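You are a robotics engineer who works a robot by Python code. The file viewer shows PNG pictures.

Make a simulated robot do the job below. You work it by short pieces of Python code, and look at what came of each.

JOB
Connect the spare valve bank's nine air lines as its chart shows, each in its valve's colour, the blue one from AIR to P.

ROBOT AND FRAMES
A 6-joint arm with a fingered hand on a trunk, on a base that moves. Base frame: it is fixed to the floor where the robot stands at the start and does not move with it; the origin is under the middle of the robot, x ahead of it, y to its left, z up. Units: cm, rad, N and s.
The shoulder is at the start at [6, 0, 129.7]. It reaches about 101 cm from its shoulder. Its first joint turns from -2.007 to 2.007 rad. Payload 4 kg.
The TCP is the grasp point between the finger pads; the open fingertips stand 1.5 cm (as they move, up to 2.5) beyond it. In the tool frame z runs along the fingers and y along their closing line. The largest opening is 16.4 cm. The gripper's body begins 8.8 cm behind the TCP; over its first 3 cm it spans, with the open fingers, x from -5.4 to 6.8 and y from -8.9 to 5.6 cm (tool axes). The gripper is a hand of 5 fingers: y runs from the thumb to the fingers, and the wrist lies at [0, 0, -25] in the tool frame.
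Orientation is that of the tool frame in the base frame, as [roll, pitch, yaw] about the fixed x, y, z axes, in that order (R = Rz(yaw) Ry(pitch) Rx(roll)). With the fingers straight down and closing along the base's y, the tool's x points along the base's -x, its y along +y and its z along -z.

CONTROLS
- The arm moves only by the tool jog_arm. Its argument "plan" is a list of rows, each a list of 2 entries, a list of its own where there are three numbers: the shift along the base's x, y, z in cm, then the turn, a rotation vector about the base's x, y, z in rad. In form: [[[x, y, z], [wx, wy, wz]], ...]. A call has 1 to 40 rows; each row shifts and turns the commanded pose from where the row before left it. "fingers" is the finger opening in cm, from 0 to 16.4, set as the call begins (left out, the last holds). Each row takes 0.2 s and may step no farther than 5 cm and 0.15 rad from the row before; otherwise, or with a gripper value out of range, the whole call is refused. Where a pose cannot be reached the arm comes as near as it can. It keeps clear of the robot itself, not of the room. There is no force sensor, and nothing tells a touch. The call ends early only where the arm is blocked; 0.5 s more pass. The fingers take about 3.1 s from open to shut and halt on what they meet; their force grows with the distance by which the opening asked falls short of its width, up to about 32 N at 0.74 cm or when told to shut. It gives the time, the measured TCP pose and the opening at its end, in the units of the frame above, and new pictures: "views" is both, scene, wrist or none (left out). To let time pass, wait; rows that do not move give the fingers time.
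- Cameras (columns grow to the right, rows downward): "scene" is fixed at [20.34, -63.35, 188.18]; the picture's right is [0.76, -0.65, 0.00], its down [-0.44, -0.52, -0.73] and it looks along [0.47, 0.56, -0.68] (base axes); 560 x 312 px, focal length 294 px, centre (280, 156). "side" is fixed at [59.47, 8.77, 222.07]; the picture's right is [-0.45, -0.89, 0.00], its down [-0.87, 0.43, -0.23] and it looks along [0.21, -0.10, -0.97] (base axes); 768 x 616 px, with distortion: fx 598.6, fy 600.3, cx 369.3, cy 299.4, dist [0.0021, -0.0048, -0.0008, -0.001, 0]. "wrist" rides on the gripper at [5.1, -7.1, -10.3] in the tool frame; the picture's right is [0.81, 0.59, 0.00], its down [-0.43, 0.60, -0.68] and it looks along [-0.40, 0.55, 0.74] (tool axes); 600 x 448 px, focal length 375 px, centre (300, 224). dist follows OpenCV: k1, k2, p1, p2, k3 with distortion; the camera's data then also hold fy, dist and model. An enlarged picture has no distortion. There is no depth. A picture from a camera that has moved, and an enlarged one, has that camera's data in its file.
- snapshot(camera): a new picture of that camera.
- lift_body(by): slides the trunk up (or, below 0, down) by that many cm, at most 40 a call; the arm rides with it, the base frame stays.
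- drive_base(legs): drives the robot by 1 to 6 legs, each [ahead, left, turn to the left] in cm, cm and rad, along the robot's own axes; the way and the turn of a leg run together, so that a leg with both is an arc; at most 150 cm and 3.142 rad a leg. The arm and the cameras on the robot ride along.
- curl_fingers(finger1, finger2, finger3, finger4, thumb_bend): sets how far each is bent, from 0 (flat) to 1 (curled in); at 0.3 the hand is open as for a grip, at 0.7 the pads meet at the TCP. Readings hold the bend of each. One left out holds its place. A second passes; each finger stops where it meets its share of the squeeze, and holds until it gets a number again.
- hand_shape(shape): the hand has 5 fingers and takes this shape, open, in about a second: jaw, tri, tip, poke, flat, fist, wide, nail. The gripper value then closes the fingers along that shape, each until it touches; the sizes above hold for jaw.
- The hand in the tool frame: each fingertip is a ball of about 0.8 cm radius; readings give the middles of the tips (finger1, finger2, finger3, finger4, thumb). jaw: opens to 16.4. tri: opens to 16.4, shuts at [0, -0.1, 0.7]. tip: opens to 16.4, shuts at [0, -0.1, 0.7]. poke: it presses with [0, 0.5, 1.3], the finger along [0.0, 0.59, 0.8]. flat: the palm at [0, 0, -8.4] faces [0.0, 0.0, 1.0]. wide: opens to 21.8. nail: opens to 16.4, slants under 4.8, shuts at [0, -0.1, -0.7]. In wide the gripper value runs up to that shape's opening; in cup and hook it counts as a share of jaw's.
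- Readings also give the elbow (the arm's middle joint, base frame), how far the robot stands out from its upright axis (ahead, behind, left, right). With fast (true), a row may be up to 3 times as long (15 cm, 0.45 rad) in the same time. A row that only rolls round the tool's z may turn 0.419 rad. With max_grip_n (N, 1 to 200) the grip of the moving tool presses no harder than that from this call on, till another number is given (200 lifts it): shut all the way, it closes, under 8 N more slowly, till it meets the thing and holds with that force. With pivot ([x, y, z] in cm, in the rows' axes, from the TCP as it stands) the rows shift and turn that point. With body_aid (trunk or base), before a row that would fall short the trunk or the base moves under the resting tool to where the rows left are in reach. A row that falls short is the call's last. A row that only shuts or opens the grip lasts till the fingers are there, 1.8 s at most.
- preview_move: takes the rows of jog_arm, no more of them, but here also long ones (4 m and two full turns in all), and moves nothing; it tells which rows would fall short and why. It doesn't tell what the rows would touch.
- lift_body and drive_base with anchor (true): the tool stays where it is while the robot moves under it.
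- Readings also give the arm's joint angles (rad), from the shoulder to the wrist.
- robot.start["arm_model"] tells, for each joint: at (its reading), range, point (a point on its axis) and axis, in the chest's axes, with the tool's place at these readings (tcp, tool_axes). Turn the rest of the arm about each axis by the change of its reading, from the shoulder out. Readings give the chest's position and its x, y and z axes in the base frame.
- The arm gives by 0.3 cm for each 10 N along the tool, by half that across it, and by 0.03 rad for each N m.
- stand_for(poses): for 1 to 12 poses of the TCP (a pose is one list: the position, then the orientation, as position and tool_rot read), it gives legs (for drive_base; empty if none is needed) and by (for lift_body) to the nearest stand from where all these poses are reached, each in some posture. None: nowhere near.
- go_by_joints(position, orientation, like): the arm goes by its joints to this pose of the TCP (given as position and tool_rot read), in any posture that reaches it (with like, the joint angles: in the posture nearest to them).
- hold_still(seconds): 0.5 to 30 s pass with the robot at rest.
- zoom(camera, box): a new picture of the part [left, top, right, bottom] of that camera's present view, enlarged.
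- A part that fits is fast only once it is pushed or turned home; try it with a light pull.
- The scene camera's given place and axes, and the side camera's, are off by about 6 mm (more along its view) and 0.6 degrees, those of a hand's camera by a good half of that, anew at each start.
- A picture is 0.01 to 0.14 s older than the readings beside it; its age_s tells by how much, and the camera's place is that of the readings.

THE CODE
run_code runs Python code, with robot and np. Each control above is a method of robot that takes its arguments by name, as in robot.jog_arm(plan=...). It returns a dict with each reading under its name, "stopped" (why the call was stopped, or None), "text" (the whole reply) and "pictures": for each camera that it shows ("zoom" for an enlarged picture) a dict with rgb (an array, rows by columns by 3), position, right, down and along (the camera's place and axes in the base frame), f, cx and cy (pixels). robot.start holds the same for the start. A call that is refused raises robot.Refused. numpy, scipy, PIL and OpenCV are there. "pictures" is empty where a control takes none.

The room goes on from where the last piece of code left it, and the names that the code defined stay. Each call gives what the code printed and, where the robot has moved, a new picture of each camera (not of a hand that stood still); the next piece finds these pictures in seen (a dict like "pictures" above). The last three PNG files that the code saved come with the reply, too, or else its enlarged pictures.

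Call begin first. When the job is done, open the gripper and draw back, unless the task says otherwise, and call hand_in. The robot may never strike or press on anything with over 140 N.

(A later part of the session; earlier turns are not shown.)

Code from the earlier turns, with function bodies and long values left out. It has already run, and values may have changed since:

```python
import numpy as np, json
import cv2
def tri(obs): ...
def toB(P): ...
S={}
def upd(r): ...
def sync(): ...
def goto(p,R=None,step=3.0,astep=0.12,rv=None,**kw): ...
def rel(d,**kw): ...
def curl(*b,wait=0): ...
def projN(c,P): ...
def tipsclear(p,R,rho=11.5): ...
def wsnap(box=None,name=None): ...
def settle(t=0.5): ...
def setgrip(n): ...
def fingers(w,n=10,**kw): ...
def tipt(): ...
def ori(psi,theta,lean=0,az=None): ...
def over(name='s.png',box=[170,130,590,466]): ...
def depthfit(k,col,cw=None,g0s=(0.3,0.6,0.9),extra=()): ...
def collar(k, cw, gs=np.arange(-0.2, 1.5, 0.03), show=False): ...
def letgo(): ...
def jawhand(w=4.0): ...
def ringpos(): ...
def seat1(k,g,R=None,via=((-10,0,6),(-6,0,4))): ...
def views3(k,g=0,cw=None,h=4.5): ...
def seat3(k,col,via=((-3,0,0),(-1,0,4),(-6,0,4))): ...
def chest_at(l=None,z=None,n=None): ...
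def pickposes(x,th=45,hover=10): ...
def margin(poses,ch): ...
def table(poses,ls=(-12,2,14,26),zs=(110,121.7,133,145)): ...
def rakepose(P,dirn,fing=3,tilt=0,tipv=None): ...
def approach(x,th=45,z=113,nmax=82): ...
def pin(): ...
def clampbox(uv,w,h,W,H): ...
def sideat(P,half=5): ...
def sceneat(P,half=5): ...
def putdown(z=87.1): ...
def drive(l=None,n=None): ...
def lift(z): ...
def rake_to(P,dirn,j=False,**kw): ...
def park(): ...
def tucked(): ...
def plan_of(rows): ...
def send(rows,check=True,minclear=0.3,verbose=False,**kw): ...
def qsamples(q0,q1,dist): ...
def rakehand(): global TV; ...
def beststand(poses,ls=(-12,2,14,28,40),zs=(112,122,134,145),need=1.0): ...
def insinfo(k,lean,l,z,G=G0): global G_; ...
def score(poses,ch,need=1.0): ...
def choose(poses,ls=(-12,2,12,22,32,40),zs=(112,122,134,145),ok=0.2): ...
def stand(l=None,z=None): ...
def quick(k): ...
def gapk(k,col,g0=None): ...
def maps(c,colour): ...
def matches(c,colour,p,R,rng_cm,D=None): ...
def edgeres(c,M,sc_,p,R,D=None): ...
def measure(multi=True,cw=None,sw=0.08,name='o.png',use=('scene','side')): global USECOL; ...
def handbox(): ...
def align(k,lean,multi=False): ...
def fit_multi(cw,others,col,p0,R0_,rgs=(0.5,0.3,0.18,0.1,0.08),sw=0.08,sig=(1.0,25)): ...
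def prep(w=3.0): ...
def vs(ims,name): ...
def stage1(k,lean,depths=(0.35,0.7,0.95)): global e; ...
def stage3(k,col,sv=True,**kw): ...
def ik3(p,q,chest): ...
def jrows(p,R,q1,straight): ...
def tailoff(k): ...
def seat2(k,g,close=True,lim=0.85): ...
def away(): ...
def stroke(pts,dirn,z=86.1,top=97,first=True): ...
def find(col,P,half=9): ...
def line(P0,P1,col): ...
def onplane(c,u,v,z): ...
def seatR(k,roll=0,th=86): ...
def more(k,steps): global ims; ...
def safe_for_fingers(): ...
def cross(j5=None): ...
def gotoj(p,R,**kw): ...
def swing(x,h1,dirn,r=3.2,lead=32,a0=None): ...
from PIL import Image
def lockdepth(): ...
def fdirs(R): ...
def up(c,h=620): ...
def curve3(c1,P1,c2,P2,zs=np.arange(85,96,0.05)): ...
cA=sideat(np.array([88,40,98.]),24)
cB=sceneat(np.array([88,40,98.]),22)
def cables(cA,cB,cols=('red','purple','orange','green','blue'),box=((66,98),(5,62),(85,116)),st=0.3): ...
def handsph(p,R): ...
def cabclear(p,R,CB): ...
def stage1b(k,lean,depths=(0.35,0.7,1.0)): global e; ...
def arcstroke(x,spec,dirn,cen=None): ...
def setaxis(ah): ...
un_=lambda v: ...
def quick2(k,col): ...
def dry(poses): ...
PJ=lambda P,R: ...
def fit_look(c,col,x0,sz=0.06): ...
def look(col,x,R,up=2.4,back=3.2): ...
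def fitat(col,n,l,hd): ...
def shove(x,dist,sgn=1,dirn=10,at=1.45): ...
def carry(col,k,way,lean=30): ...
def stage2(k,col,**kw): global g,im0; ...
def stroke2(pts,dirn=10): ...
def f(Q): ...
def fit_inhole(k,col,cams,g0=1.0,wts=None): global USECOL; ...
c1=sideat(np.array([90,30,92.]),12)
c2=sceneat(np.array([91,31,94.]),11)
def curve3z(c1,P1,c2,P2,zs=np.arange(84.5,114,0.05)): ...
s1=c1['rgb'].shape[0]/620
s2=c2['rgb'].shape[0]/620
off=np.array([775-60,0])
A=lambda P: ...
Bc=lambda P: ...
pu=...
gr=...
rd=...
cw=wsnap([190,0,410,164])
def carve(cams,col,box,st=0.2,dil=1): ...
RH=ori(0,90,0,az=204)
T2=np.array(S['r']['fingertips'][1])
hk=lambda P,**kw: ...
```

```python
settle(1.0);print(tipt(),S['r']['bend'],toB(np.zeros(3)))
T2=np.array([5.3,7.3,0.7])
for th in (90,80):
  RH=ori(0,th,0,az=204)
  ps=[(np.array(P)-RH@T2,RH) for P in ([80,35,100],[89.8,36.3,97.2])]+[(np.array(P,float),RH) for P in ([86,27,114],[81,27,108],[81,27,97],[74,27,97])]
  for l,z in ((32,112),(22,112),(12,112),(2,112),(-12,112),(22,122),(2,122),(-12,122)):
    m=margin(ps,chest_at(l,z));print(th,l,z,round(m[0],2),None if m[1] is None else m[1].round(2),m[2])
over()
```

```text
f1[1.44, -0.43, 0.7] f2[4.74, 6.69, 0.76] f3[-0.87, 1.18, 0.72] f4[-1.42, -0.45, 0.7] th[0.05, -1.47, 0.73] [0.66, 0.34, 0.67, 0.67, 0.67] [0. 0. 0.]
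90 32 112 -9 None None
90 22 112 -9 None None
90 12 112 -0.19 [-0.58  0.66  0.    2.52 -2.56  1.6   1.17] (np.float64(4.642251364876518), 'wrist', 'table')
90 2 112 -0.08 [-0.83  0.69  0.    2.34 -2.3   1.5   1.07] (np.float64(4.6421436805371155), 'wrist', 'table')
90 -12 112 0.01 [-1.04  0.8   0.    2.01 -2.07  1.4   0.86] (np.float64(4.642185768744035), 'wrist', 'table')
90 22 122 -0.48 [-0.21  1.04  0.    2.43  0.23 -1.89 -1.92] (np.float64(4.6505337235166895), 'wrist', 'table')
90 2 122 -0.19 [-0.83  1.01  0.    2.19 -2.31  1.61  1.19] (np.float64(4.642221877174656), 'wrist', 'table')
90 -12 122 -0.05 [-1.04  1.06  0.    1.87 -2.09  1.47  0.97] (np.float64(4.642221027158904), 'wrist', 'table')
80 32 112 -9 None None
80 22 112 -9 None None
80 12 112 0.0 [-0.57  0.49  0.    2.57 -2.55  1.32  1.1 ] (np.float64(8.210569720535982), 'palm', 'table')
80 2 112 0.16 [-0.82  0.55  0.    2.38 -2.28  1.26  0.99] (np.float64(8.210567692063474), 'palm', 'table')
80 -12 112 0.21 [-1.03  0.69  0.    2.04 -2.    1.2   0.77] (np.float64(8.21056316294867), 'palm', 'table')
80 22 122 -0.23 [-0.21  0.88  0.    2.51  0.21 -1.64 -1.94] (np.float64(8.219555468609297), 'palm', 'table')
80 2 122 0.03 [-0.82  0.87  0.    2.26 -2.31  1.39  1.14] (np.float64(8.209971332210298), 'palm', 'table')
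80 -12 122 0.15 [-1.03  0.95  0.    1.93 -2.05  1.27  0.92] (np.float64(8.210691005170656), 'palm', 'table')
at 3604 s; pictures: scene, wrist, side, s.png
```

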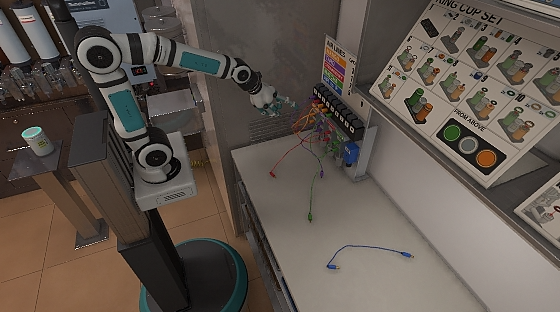

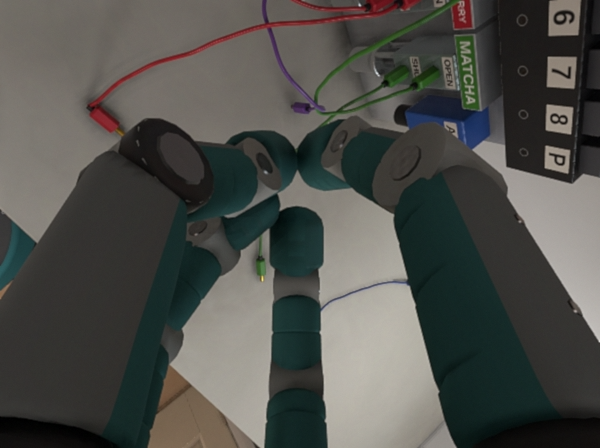

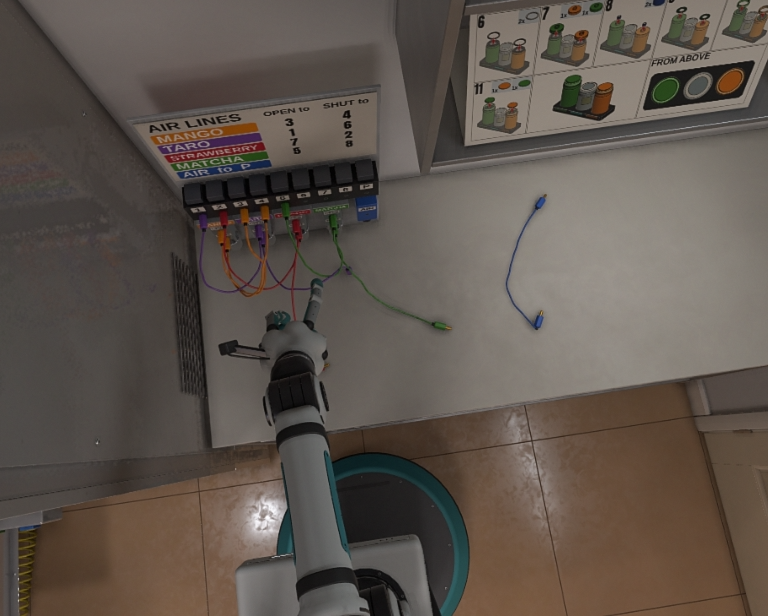

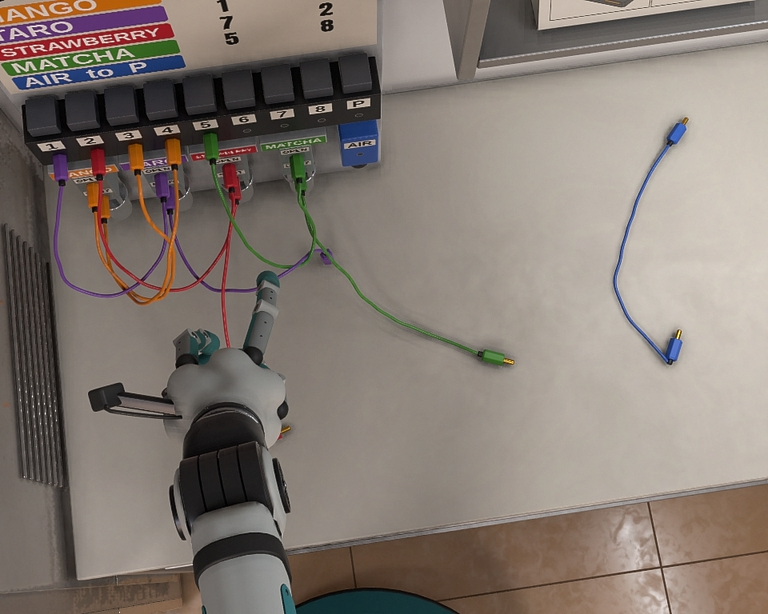

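```python
setgrip(200);curl(None,.3,None,None,None,wait=1.5);setgrip(10);T2=np.array(S['r']['fingertips'][1]);print(T2)
RH=ori(0,88,0,az=204);RL=ori(0,72,0,az=204)
ps=[(np.array(P)-RH@T2,RH) for P in ([82,35,100],[89.8,36.3,97.2])]+[(np.array(P,float),RH) for P in ([87,28,113],)]+[(np.array(P,float),RL) for P in ([81,27,108],[81,27,96],[74,27,97])]
for l,z in ((12,112),(2,112),(-12,112),(2,117)):
    print(l,z,[round(margin([p],chest_at(l,z))[0],2) for p in ps])
over()
```

```text
[5.2  7.26 0.59]
12 112 [np.float64(0.18), np.float64(0.25), np.float64(0.23), np.float64(0.15), np.float64(0.17), -9]
2 112 [np.float64(0.23), np.float64(0.3), np.float64(0.39), np.float64(0.31), np.float64(0.33), np.float64(0.17)]
-12 112 [np.float64(0.24), np.float64(0.32), np.float64(0.36), np.float64(0.53), np.float64(0.45), np.float64(0.37)]
2 117 [np.float64(0.16), np.float64(0.24), np.float64(0.31), np.float64(0.31), np.float64(0.35), np.float64(0.21)]
at 3607 s; pictures: scene, wrist, side, s.png
```

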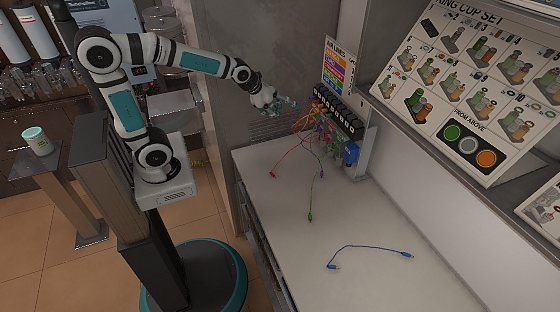

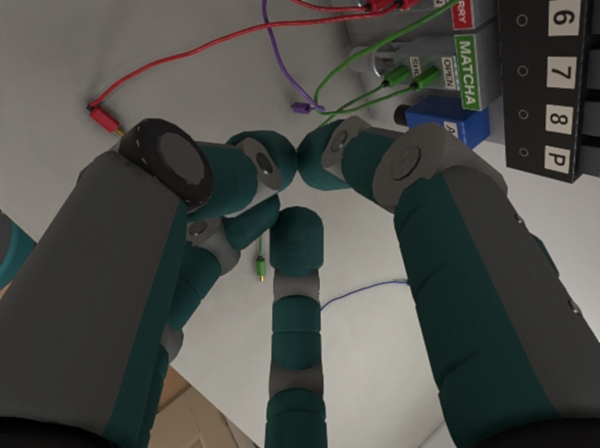

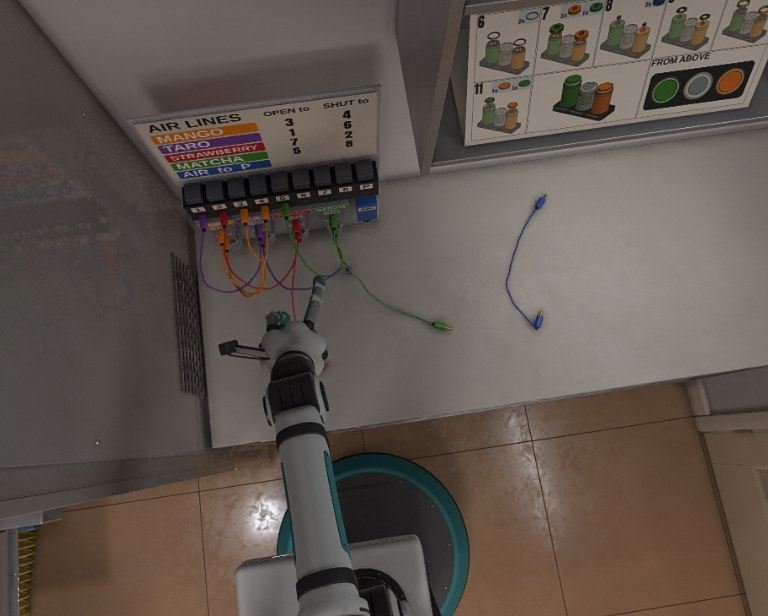

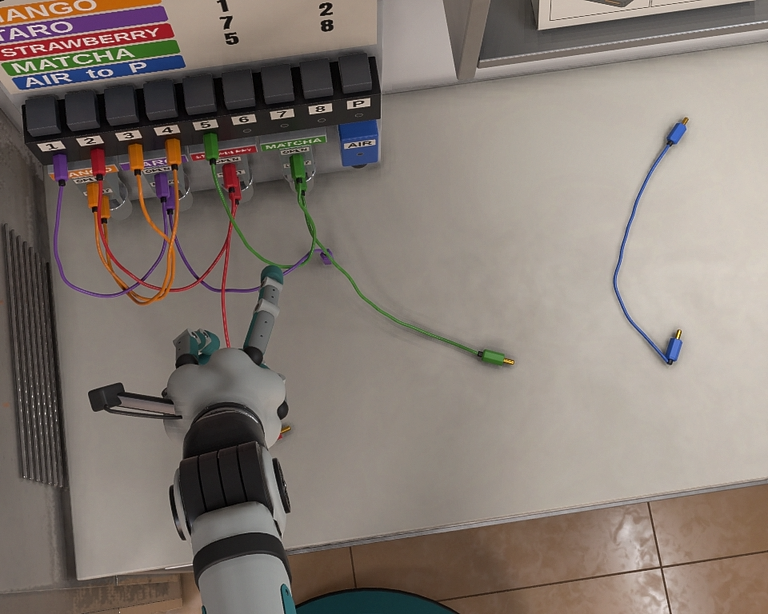

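```python
stand(2,112)
hk=lambda P,**kw:goto(np.array(P,float)-RH@T2,RH,**kw)
gotoj(np.array([78,14,112.]),ori(0,70,0,az=204),spin=True);print(S['q'])
gotoj(np.array([80,30,103.])-RH@T2,RH,spin=True);print(S['q'])
hk([82,35,99]);hk([84,36.0,97.2],step=1.0);settle()
def peek(P,h=8):
    cA=sideat(np.array(P,float),h);cB=sceneat(np.array(P,float),h+2);cw=wsnap()
    vs([np.hstack([up(cA,500),up(cB,500)]),np.clip(cw['rgb']*1.6,0,255).astype('u1')],'o.png');print((S['p']-S['cp']).round(2))
peek([88,34,100])
```

```text
chest [ 20.39   1.28 121.99] 0.0 None
chest [ 20.36   1.32 112.1 ] None
[-0.414 -0.101  0.     2.491 -2.382  0.578  0.627]
[-0.7    0.284  0.     2.335 -2.358  1.148  0.792]
[-0.03 -0.31  0.12]
at 3623 s; pictures: scene, wrist, side, o.png
```

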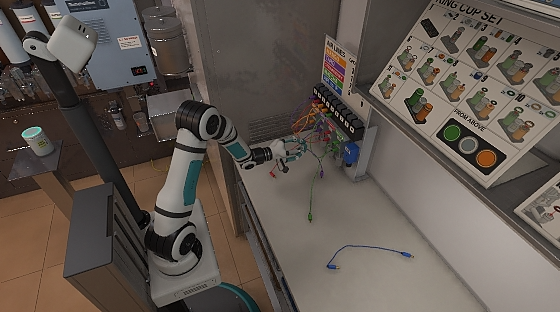

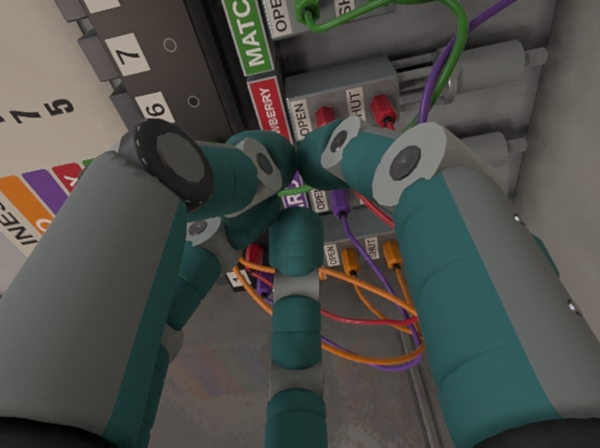

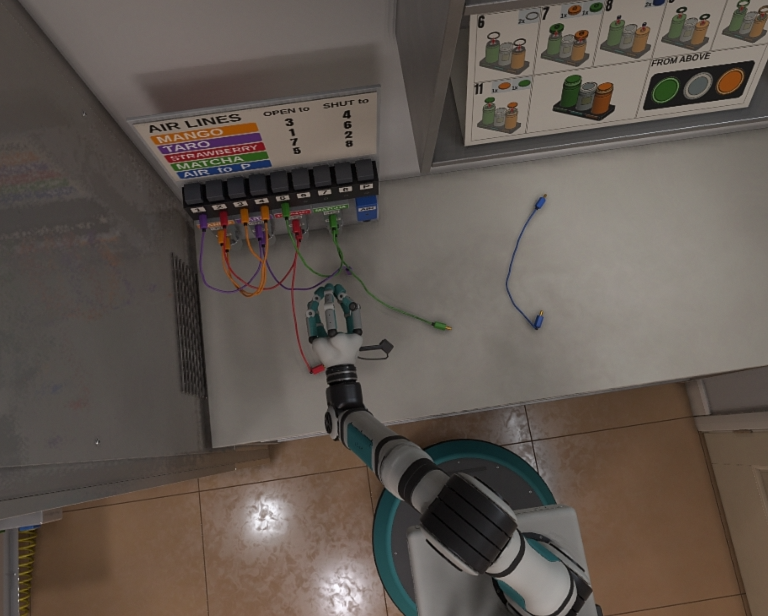

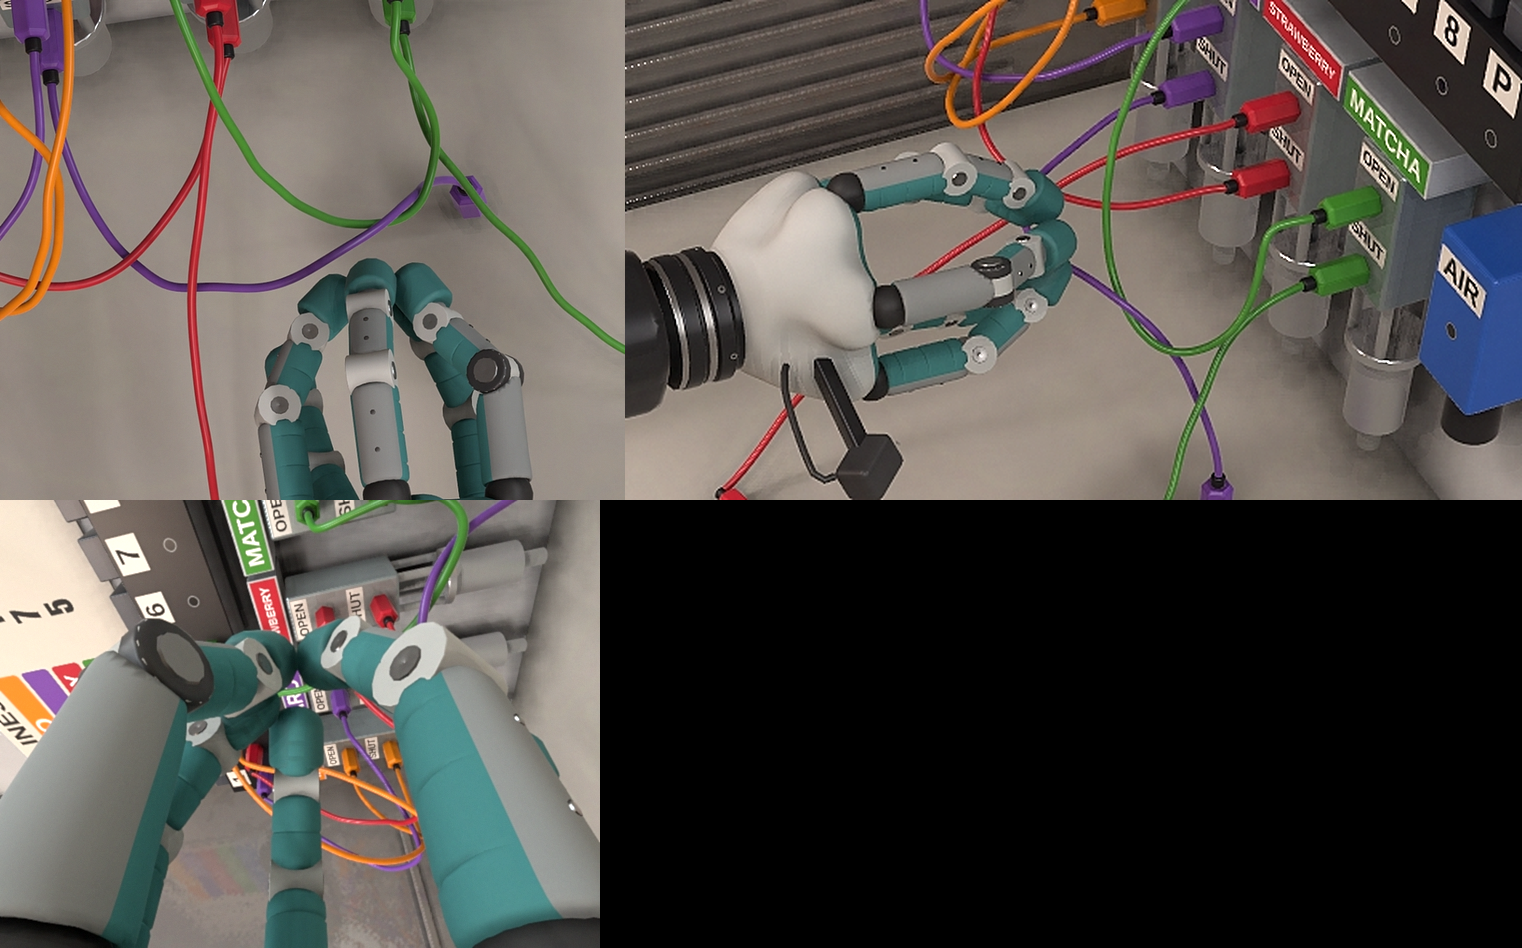

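```python
sync()
hk([89.8,36.2,97.2],step=0.8);settle()
cA=sideat(np.array([88,34,100.]),8);cB=sceneat(np.array([88,34,100.]),10)
hk([89.4,36.3,99.6],step=0.6);settle()
cA2=sideat(np.array([88,34,100.]),8);cB2=sceneat(np.array([88,34,100.]),10)
vs([np.hstack([up(cA,500),up(cB,500)]),np.hstack([up(cA2,500),up(cB2,500)])],'o.png');print((S['p']-S['cp']).round(2))
```

```text
[ 0.08  0.11 -0.03]
at 3627 s; pictures: scene, wrist, side, o.png
```

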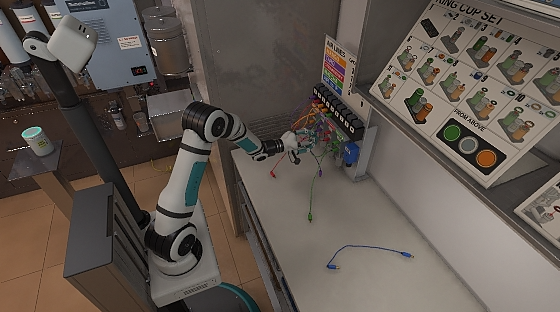

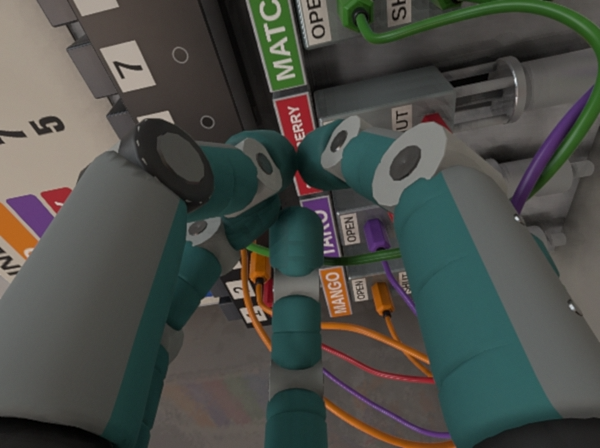

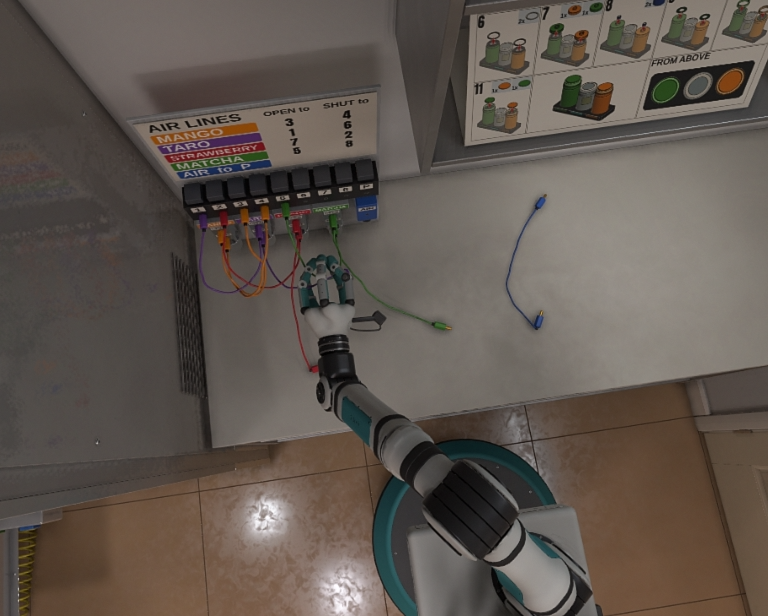

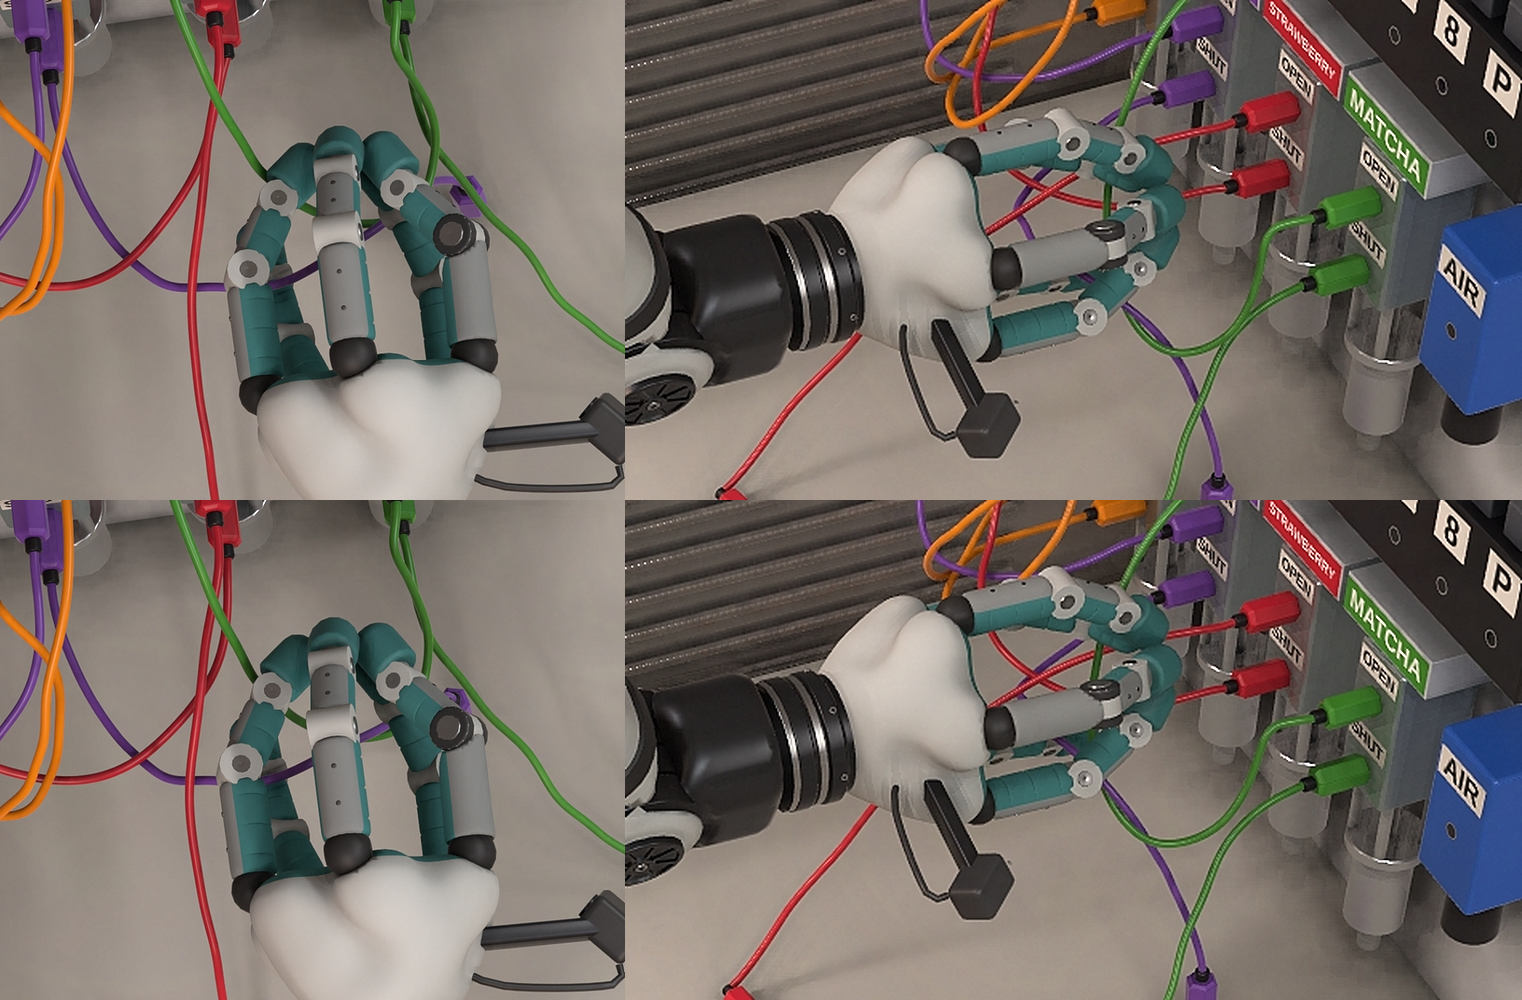

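```python
setgrip(10)
rel([-0.7,1.2,0],step=0.5);curl(None,0.45,None,None,None,wait=1.0);print(tipt())
cA=sideat(np.array([88,34,100.]),8);cB=sceneat(np.array([88,34,100.]),10)
rel([-1.2,0,0],step=0.5);curl(None,0.69,None,None,None,wait=1.5);print(tipt())
cA2=sideat(np.array([88,34,100.]),8);cB2=sceneat(np.array([88,34,100.]),10)
vs([np.hstack([up(cA,500),up(cB,500)]),np.hstack([up(cA2,500),up(cB2,500)])],'o.png');print((S['p']-S['cp']).round(2),S['p'])
```

```text
f1[1.44, -0.43, 0.7] f2[4.06, 5.53, 0.86] f3[-0.87, 1.18, 0.72] f4[-1.23, -0.46, 0.71] th[0.05, -1.47, 0.73]
f1[1.44, -0.43, 0.7] f2[2.56, 3.6, 1.4] f3[-0.87, 1.18, 0.72] f4[-1.23, -0.46, 0.71] th[0.05, -1.47, 0.73]
[ 0.04  0.03 -0.02] [ 87.22   33.016 107.3  ]
at 3635 s; pictures: scene, wrist, side, o.png
```

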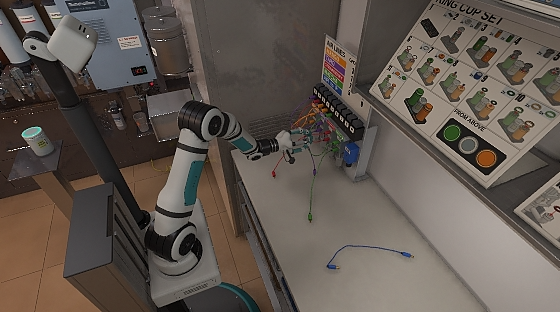

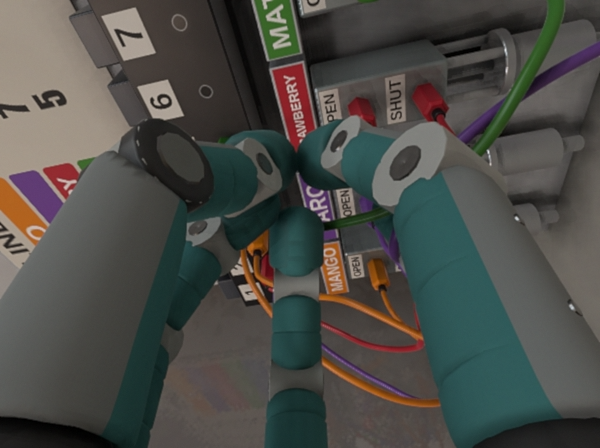

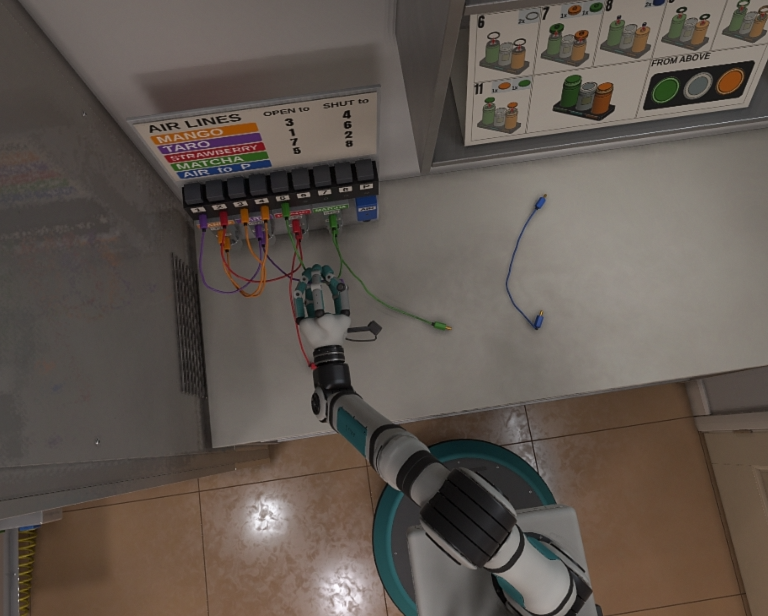

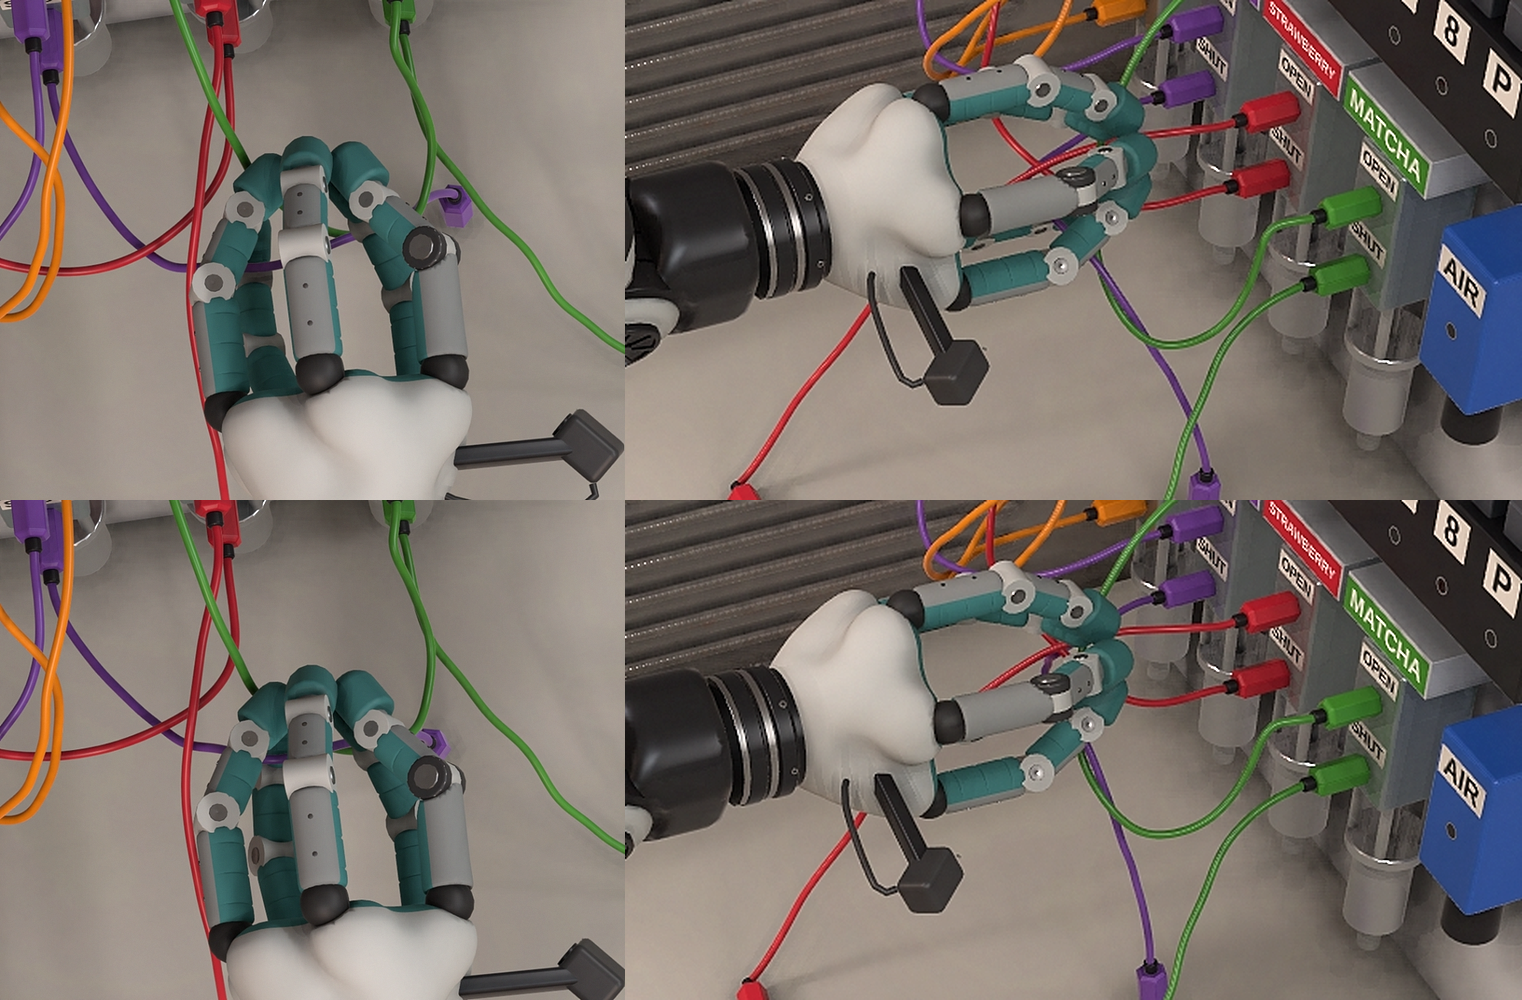

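```python
def mark(c,Ps,rad=0.8,gain=1.6):
    im=np.clip(c['rgb']*gain,0,255).astype('u1').copy()
    for P in Ps:
        uv,z=projN(c,np.array(P,float));cv2.circle(im,(int(uv[0]),int(uv[1])),int(rad*c['f']/z),(255,255,0),1)
    return im
settle();print(tipt());t2=S['p']+S['R']@np.array(S['r']['fingertips'][1]);print(t2)
cA=sideat(t2,4);cB=sceneat(t2,5);cw=wsnap([250,60,550,284])
vs([np.hstack([mark(cA,[t2]),mark(cw,[t2],gain=2.2)[:,:]][:1]+[np.pad(mark(cw,[t2],gain=2.2),((0,614-448),(0,0),(0,0)))]),mark(cB,[t2])],'o.png')
```

```text
f1[1.44, -0.43, 0.7] f2[1.05, 1.6, 0.94] f3[-0.81, 1.14, 0.76] f4[-1.23, -0.46, 0.71] th[0.05, -1.47, 0.73]
[ 88.156  34.087 105.628]
at 3639 s; pictures: scene, wrist, side, o.png
```

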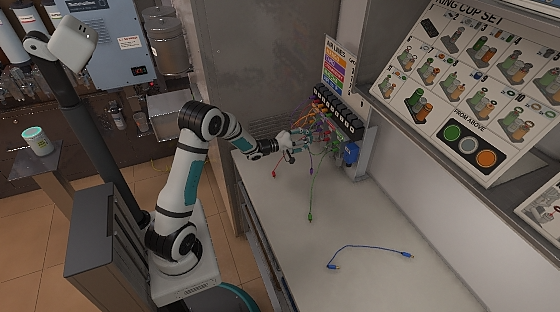

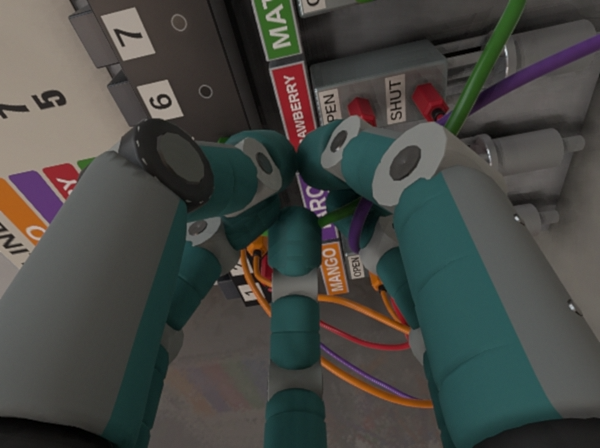

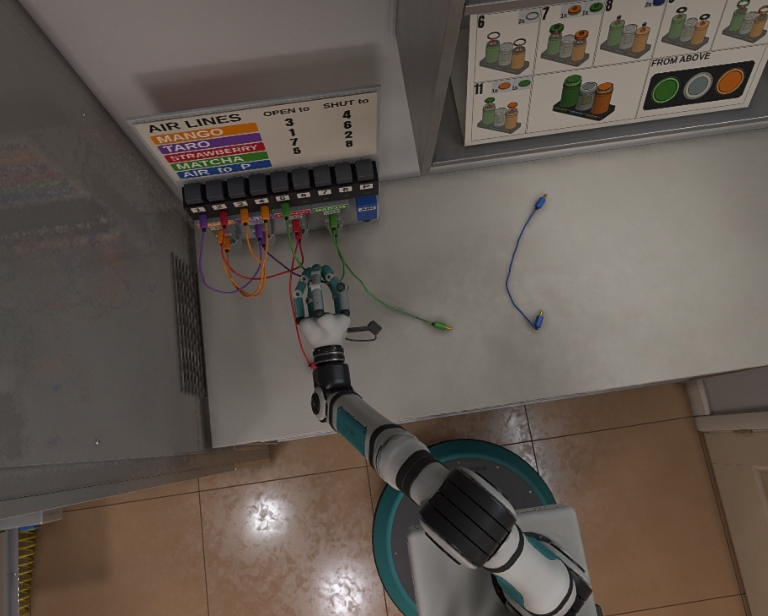

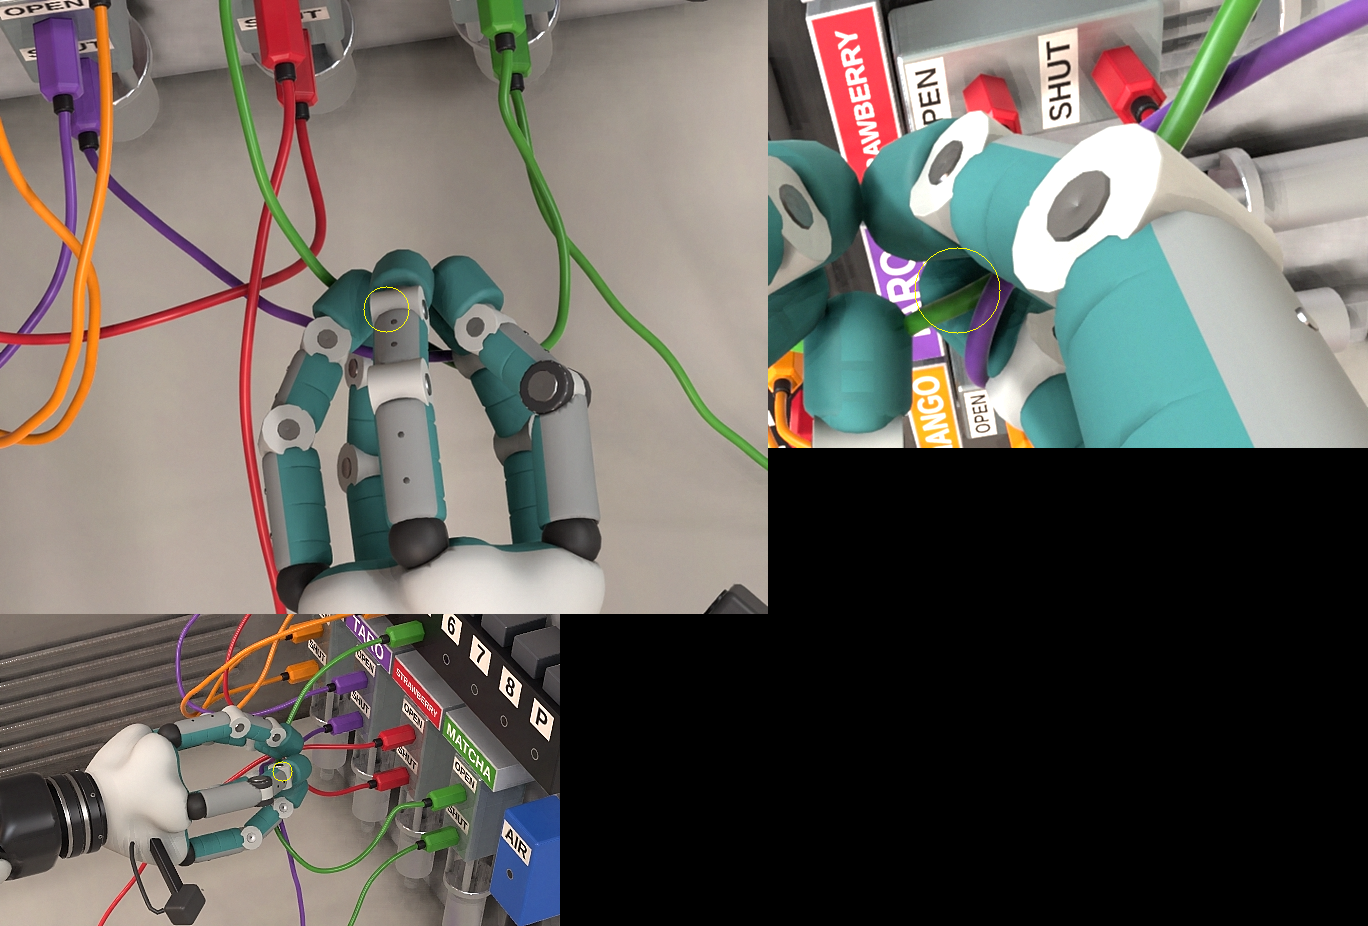

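```python
setgrip(25)
curl(None,0.47,None,None,None,wait=1.5);print(tipt())
rel([-0.3,0.9,-1.5],step=0.5);settle()
def peek2(name=None):
    t2=S['p']+S['R']@np.array(S['r']['fingertips'][1]);print('tip',t2.round(1),(S['p']-S['cp']).round(2))
    cA=sideat(t2,7);cB=sceneat(t2-[0,2,4],10);cw=wsnap([250,0,600,261])
    return np.hstack([cv2.resize(mark(cA,[t2]),(550,440)),cv2.resize(mark(cw,[t2],gain=2.0),(590,440)),cv2.resize(mark(cB,[t2]),(790,440))[:,130:790]])
r1=peek2()
vs([r1],'o.png')
```

```text
f1[1.44, -0.43, 0.7] f2[3.23, 4.47, 0.69] f3[-0.85, 1.23, 0.7] f4[-1.23, -0.46, 0.71] th[0.05, -1.47, 0.73]
tip [ 87.5  36.8 100.9] [ 0.06  0.17 -0.12]
at 3644 s; pictures: scene, wrist, side, o.png
```

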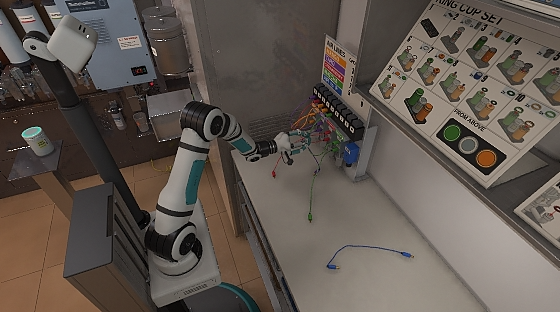

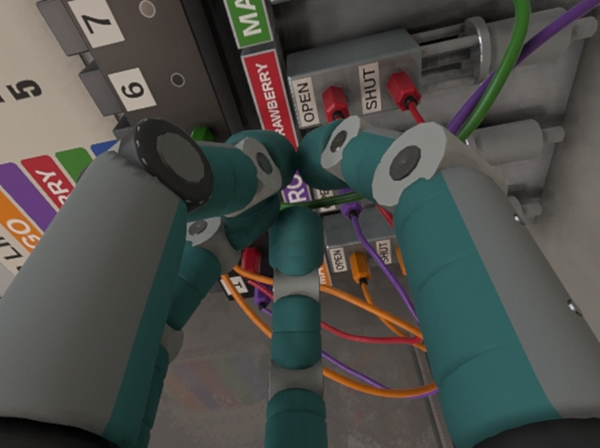

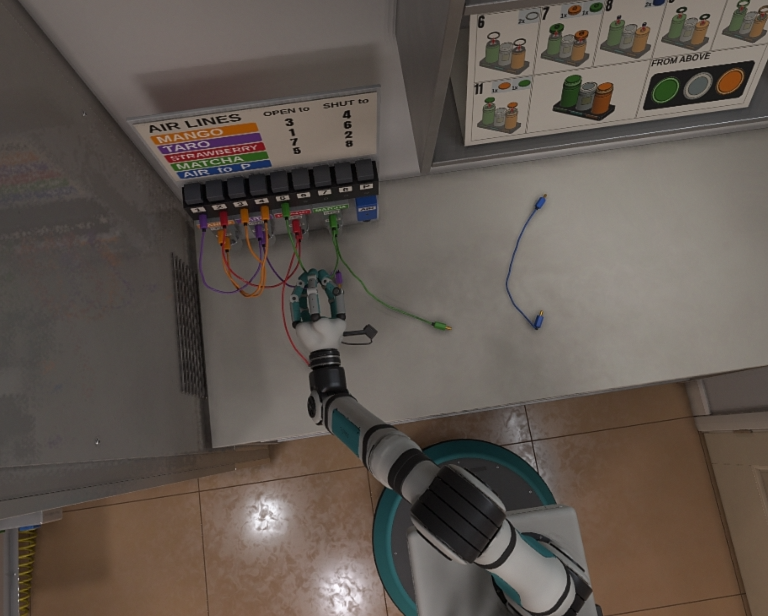

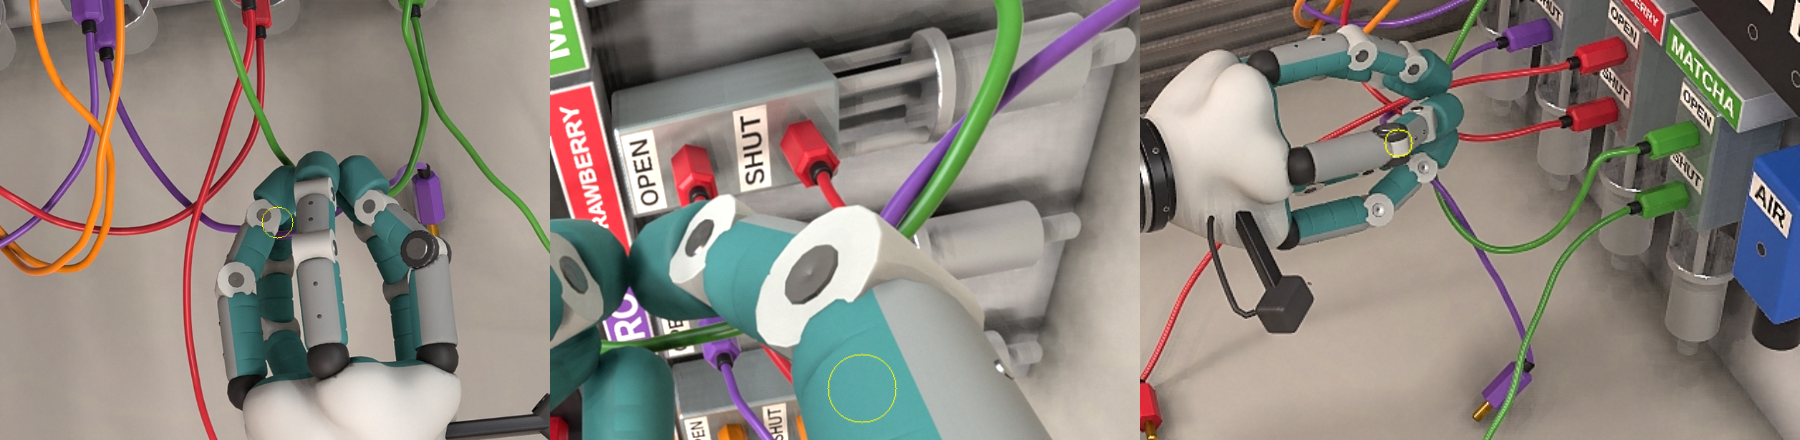

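```python
rel([0,-0.8,-0.3],step=0.5);curl(None,0.32,None,None,None,wait=1.2)
rel([0,-0.7,0],step=0.5);settle();r0=peek2()
rel([2.4,0,0],step=0.6);settle()
rel([0,0.3,1.5],step=0.5);curl(None,0.40,None,None,None,wait=0.6);rel([0,0.9,0.5],step=0.5);curl(None,0.48,None,None,None,wait=0.8);settle();r1=peek2()
vs([r0,r1],'o.png')
```

```text
tip [87.3 36.7 98.1] [ 0.01  0.04 -0.02]
tip [ 89.8  36.3 102.7] [-0.02  0.16 -0.09]
at 3658 s; pictures: scene, wrist, side, o.png
```

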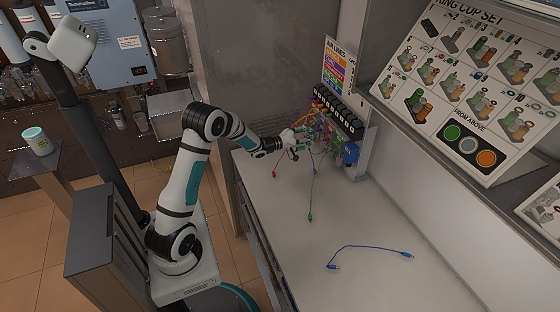

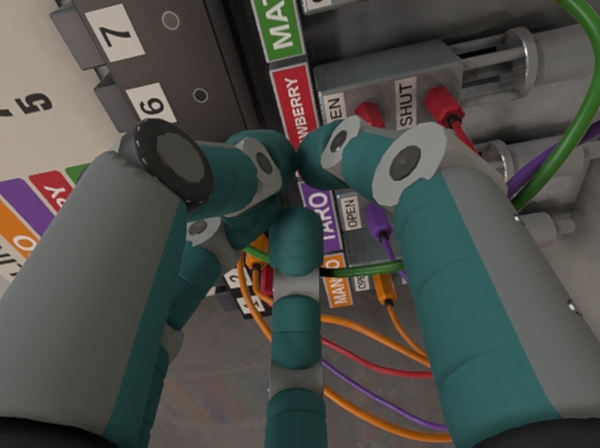

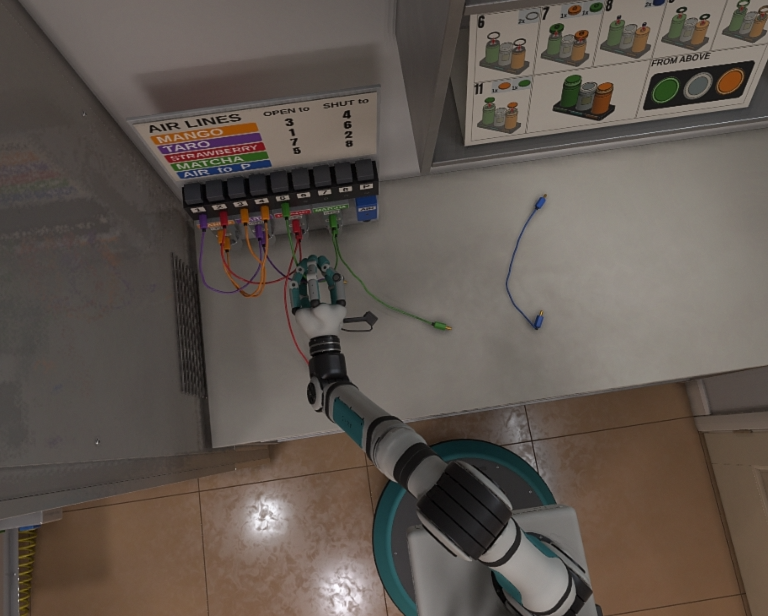

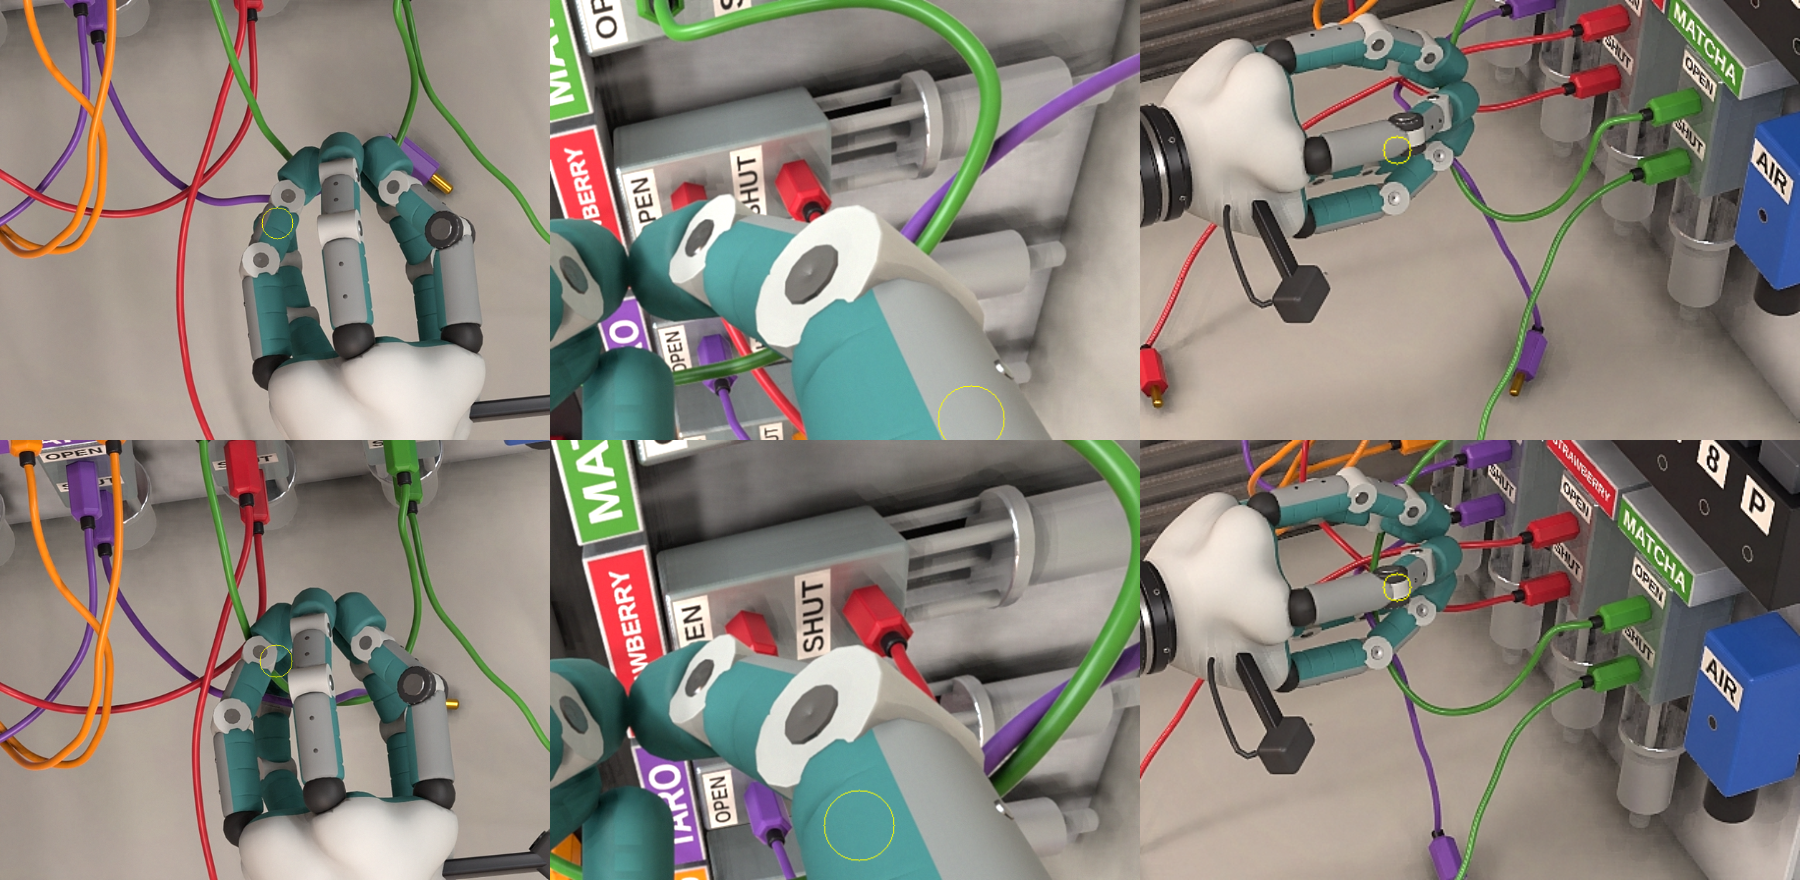

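```python
rel([-0.4,2.2,-0.3],step=0.5);settle();r0=peek2()
rel([-0.8,0.3,4],step=0.6);settle();r1=peek2()
vs([r0,r1],'o.png')
```

```text
tip [ 89.4  38.4 102.5] [-0.04  0.05 -0.1 ]
tip [ 88.7  38.9 106.6] [0.15 0.06 0.  ]
at 3662 s; pictures: scene, wrist, side, o.png
```

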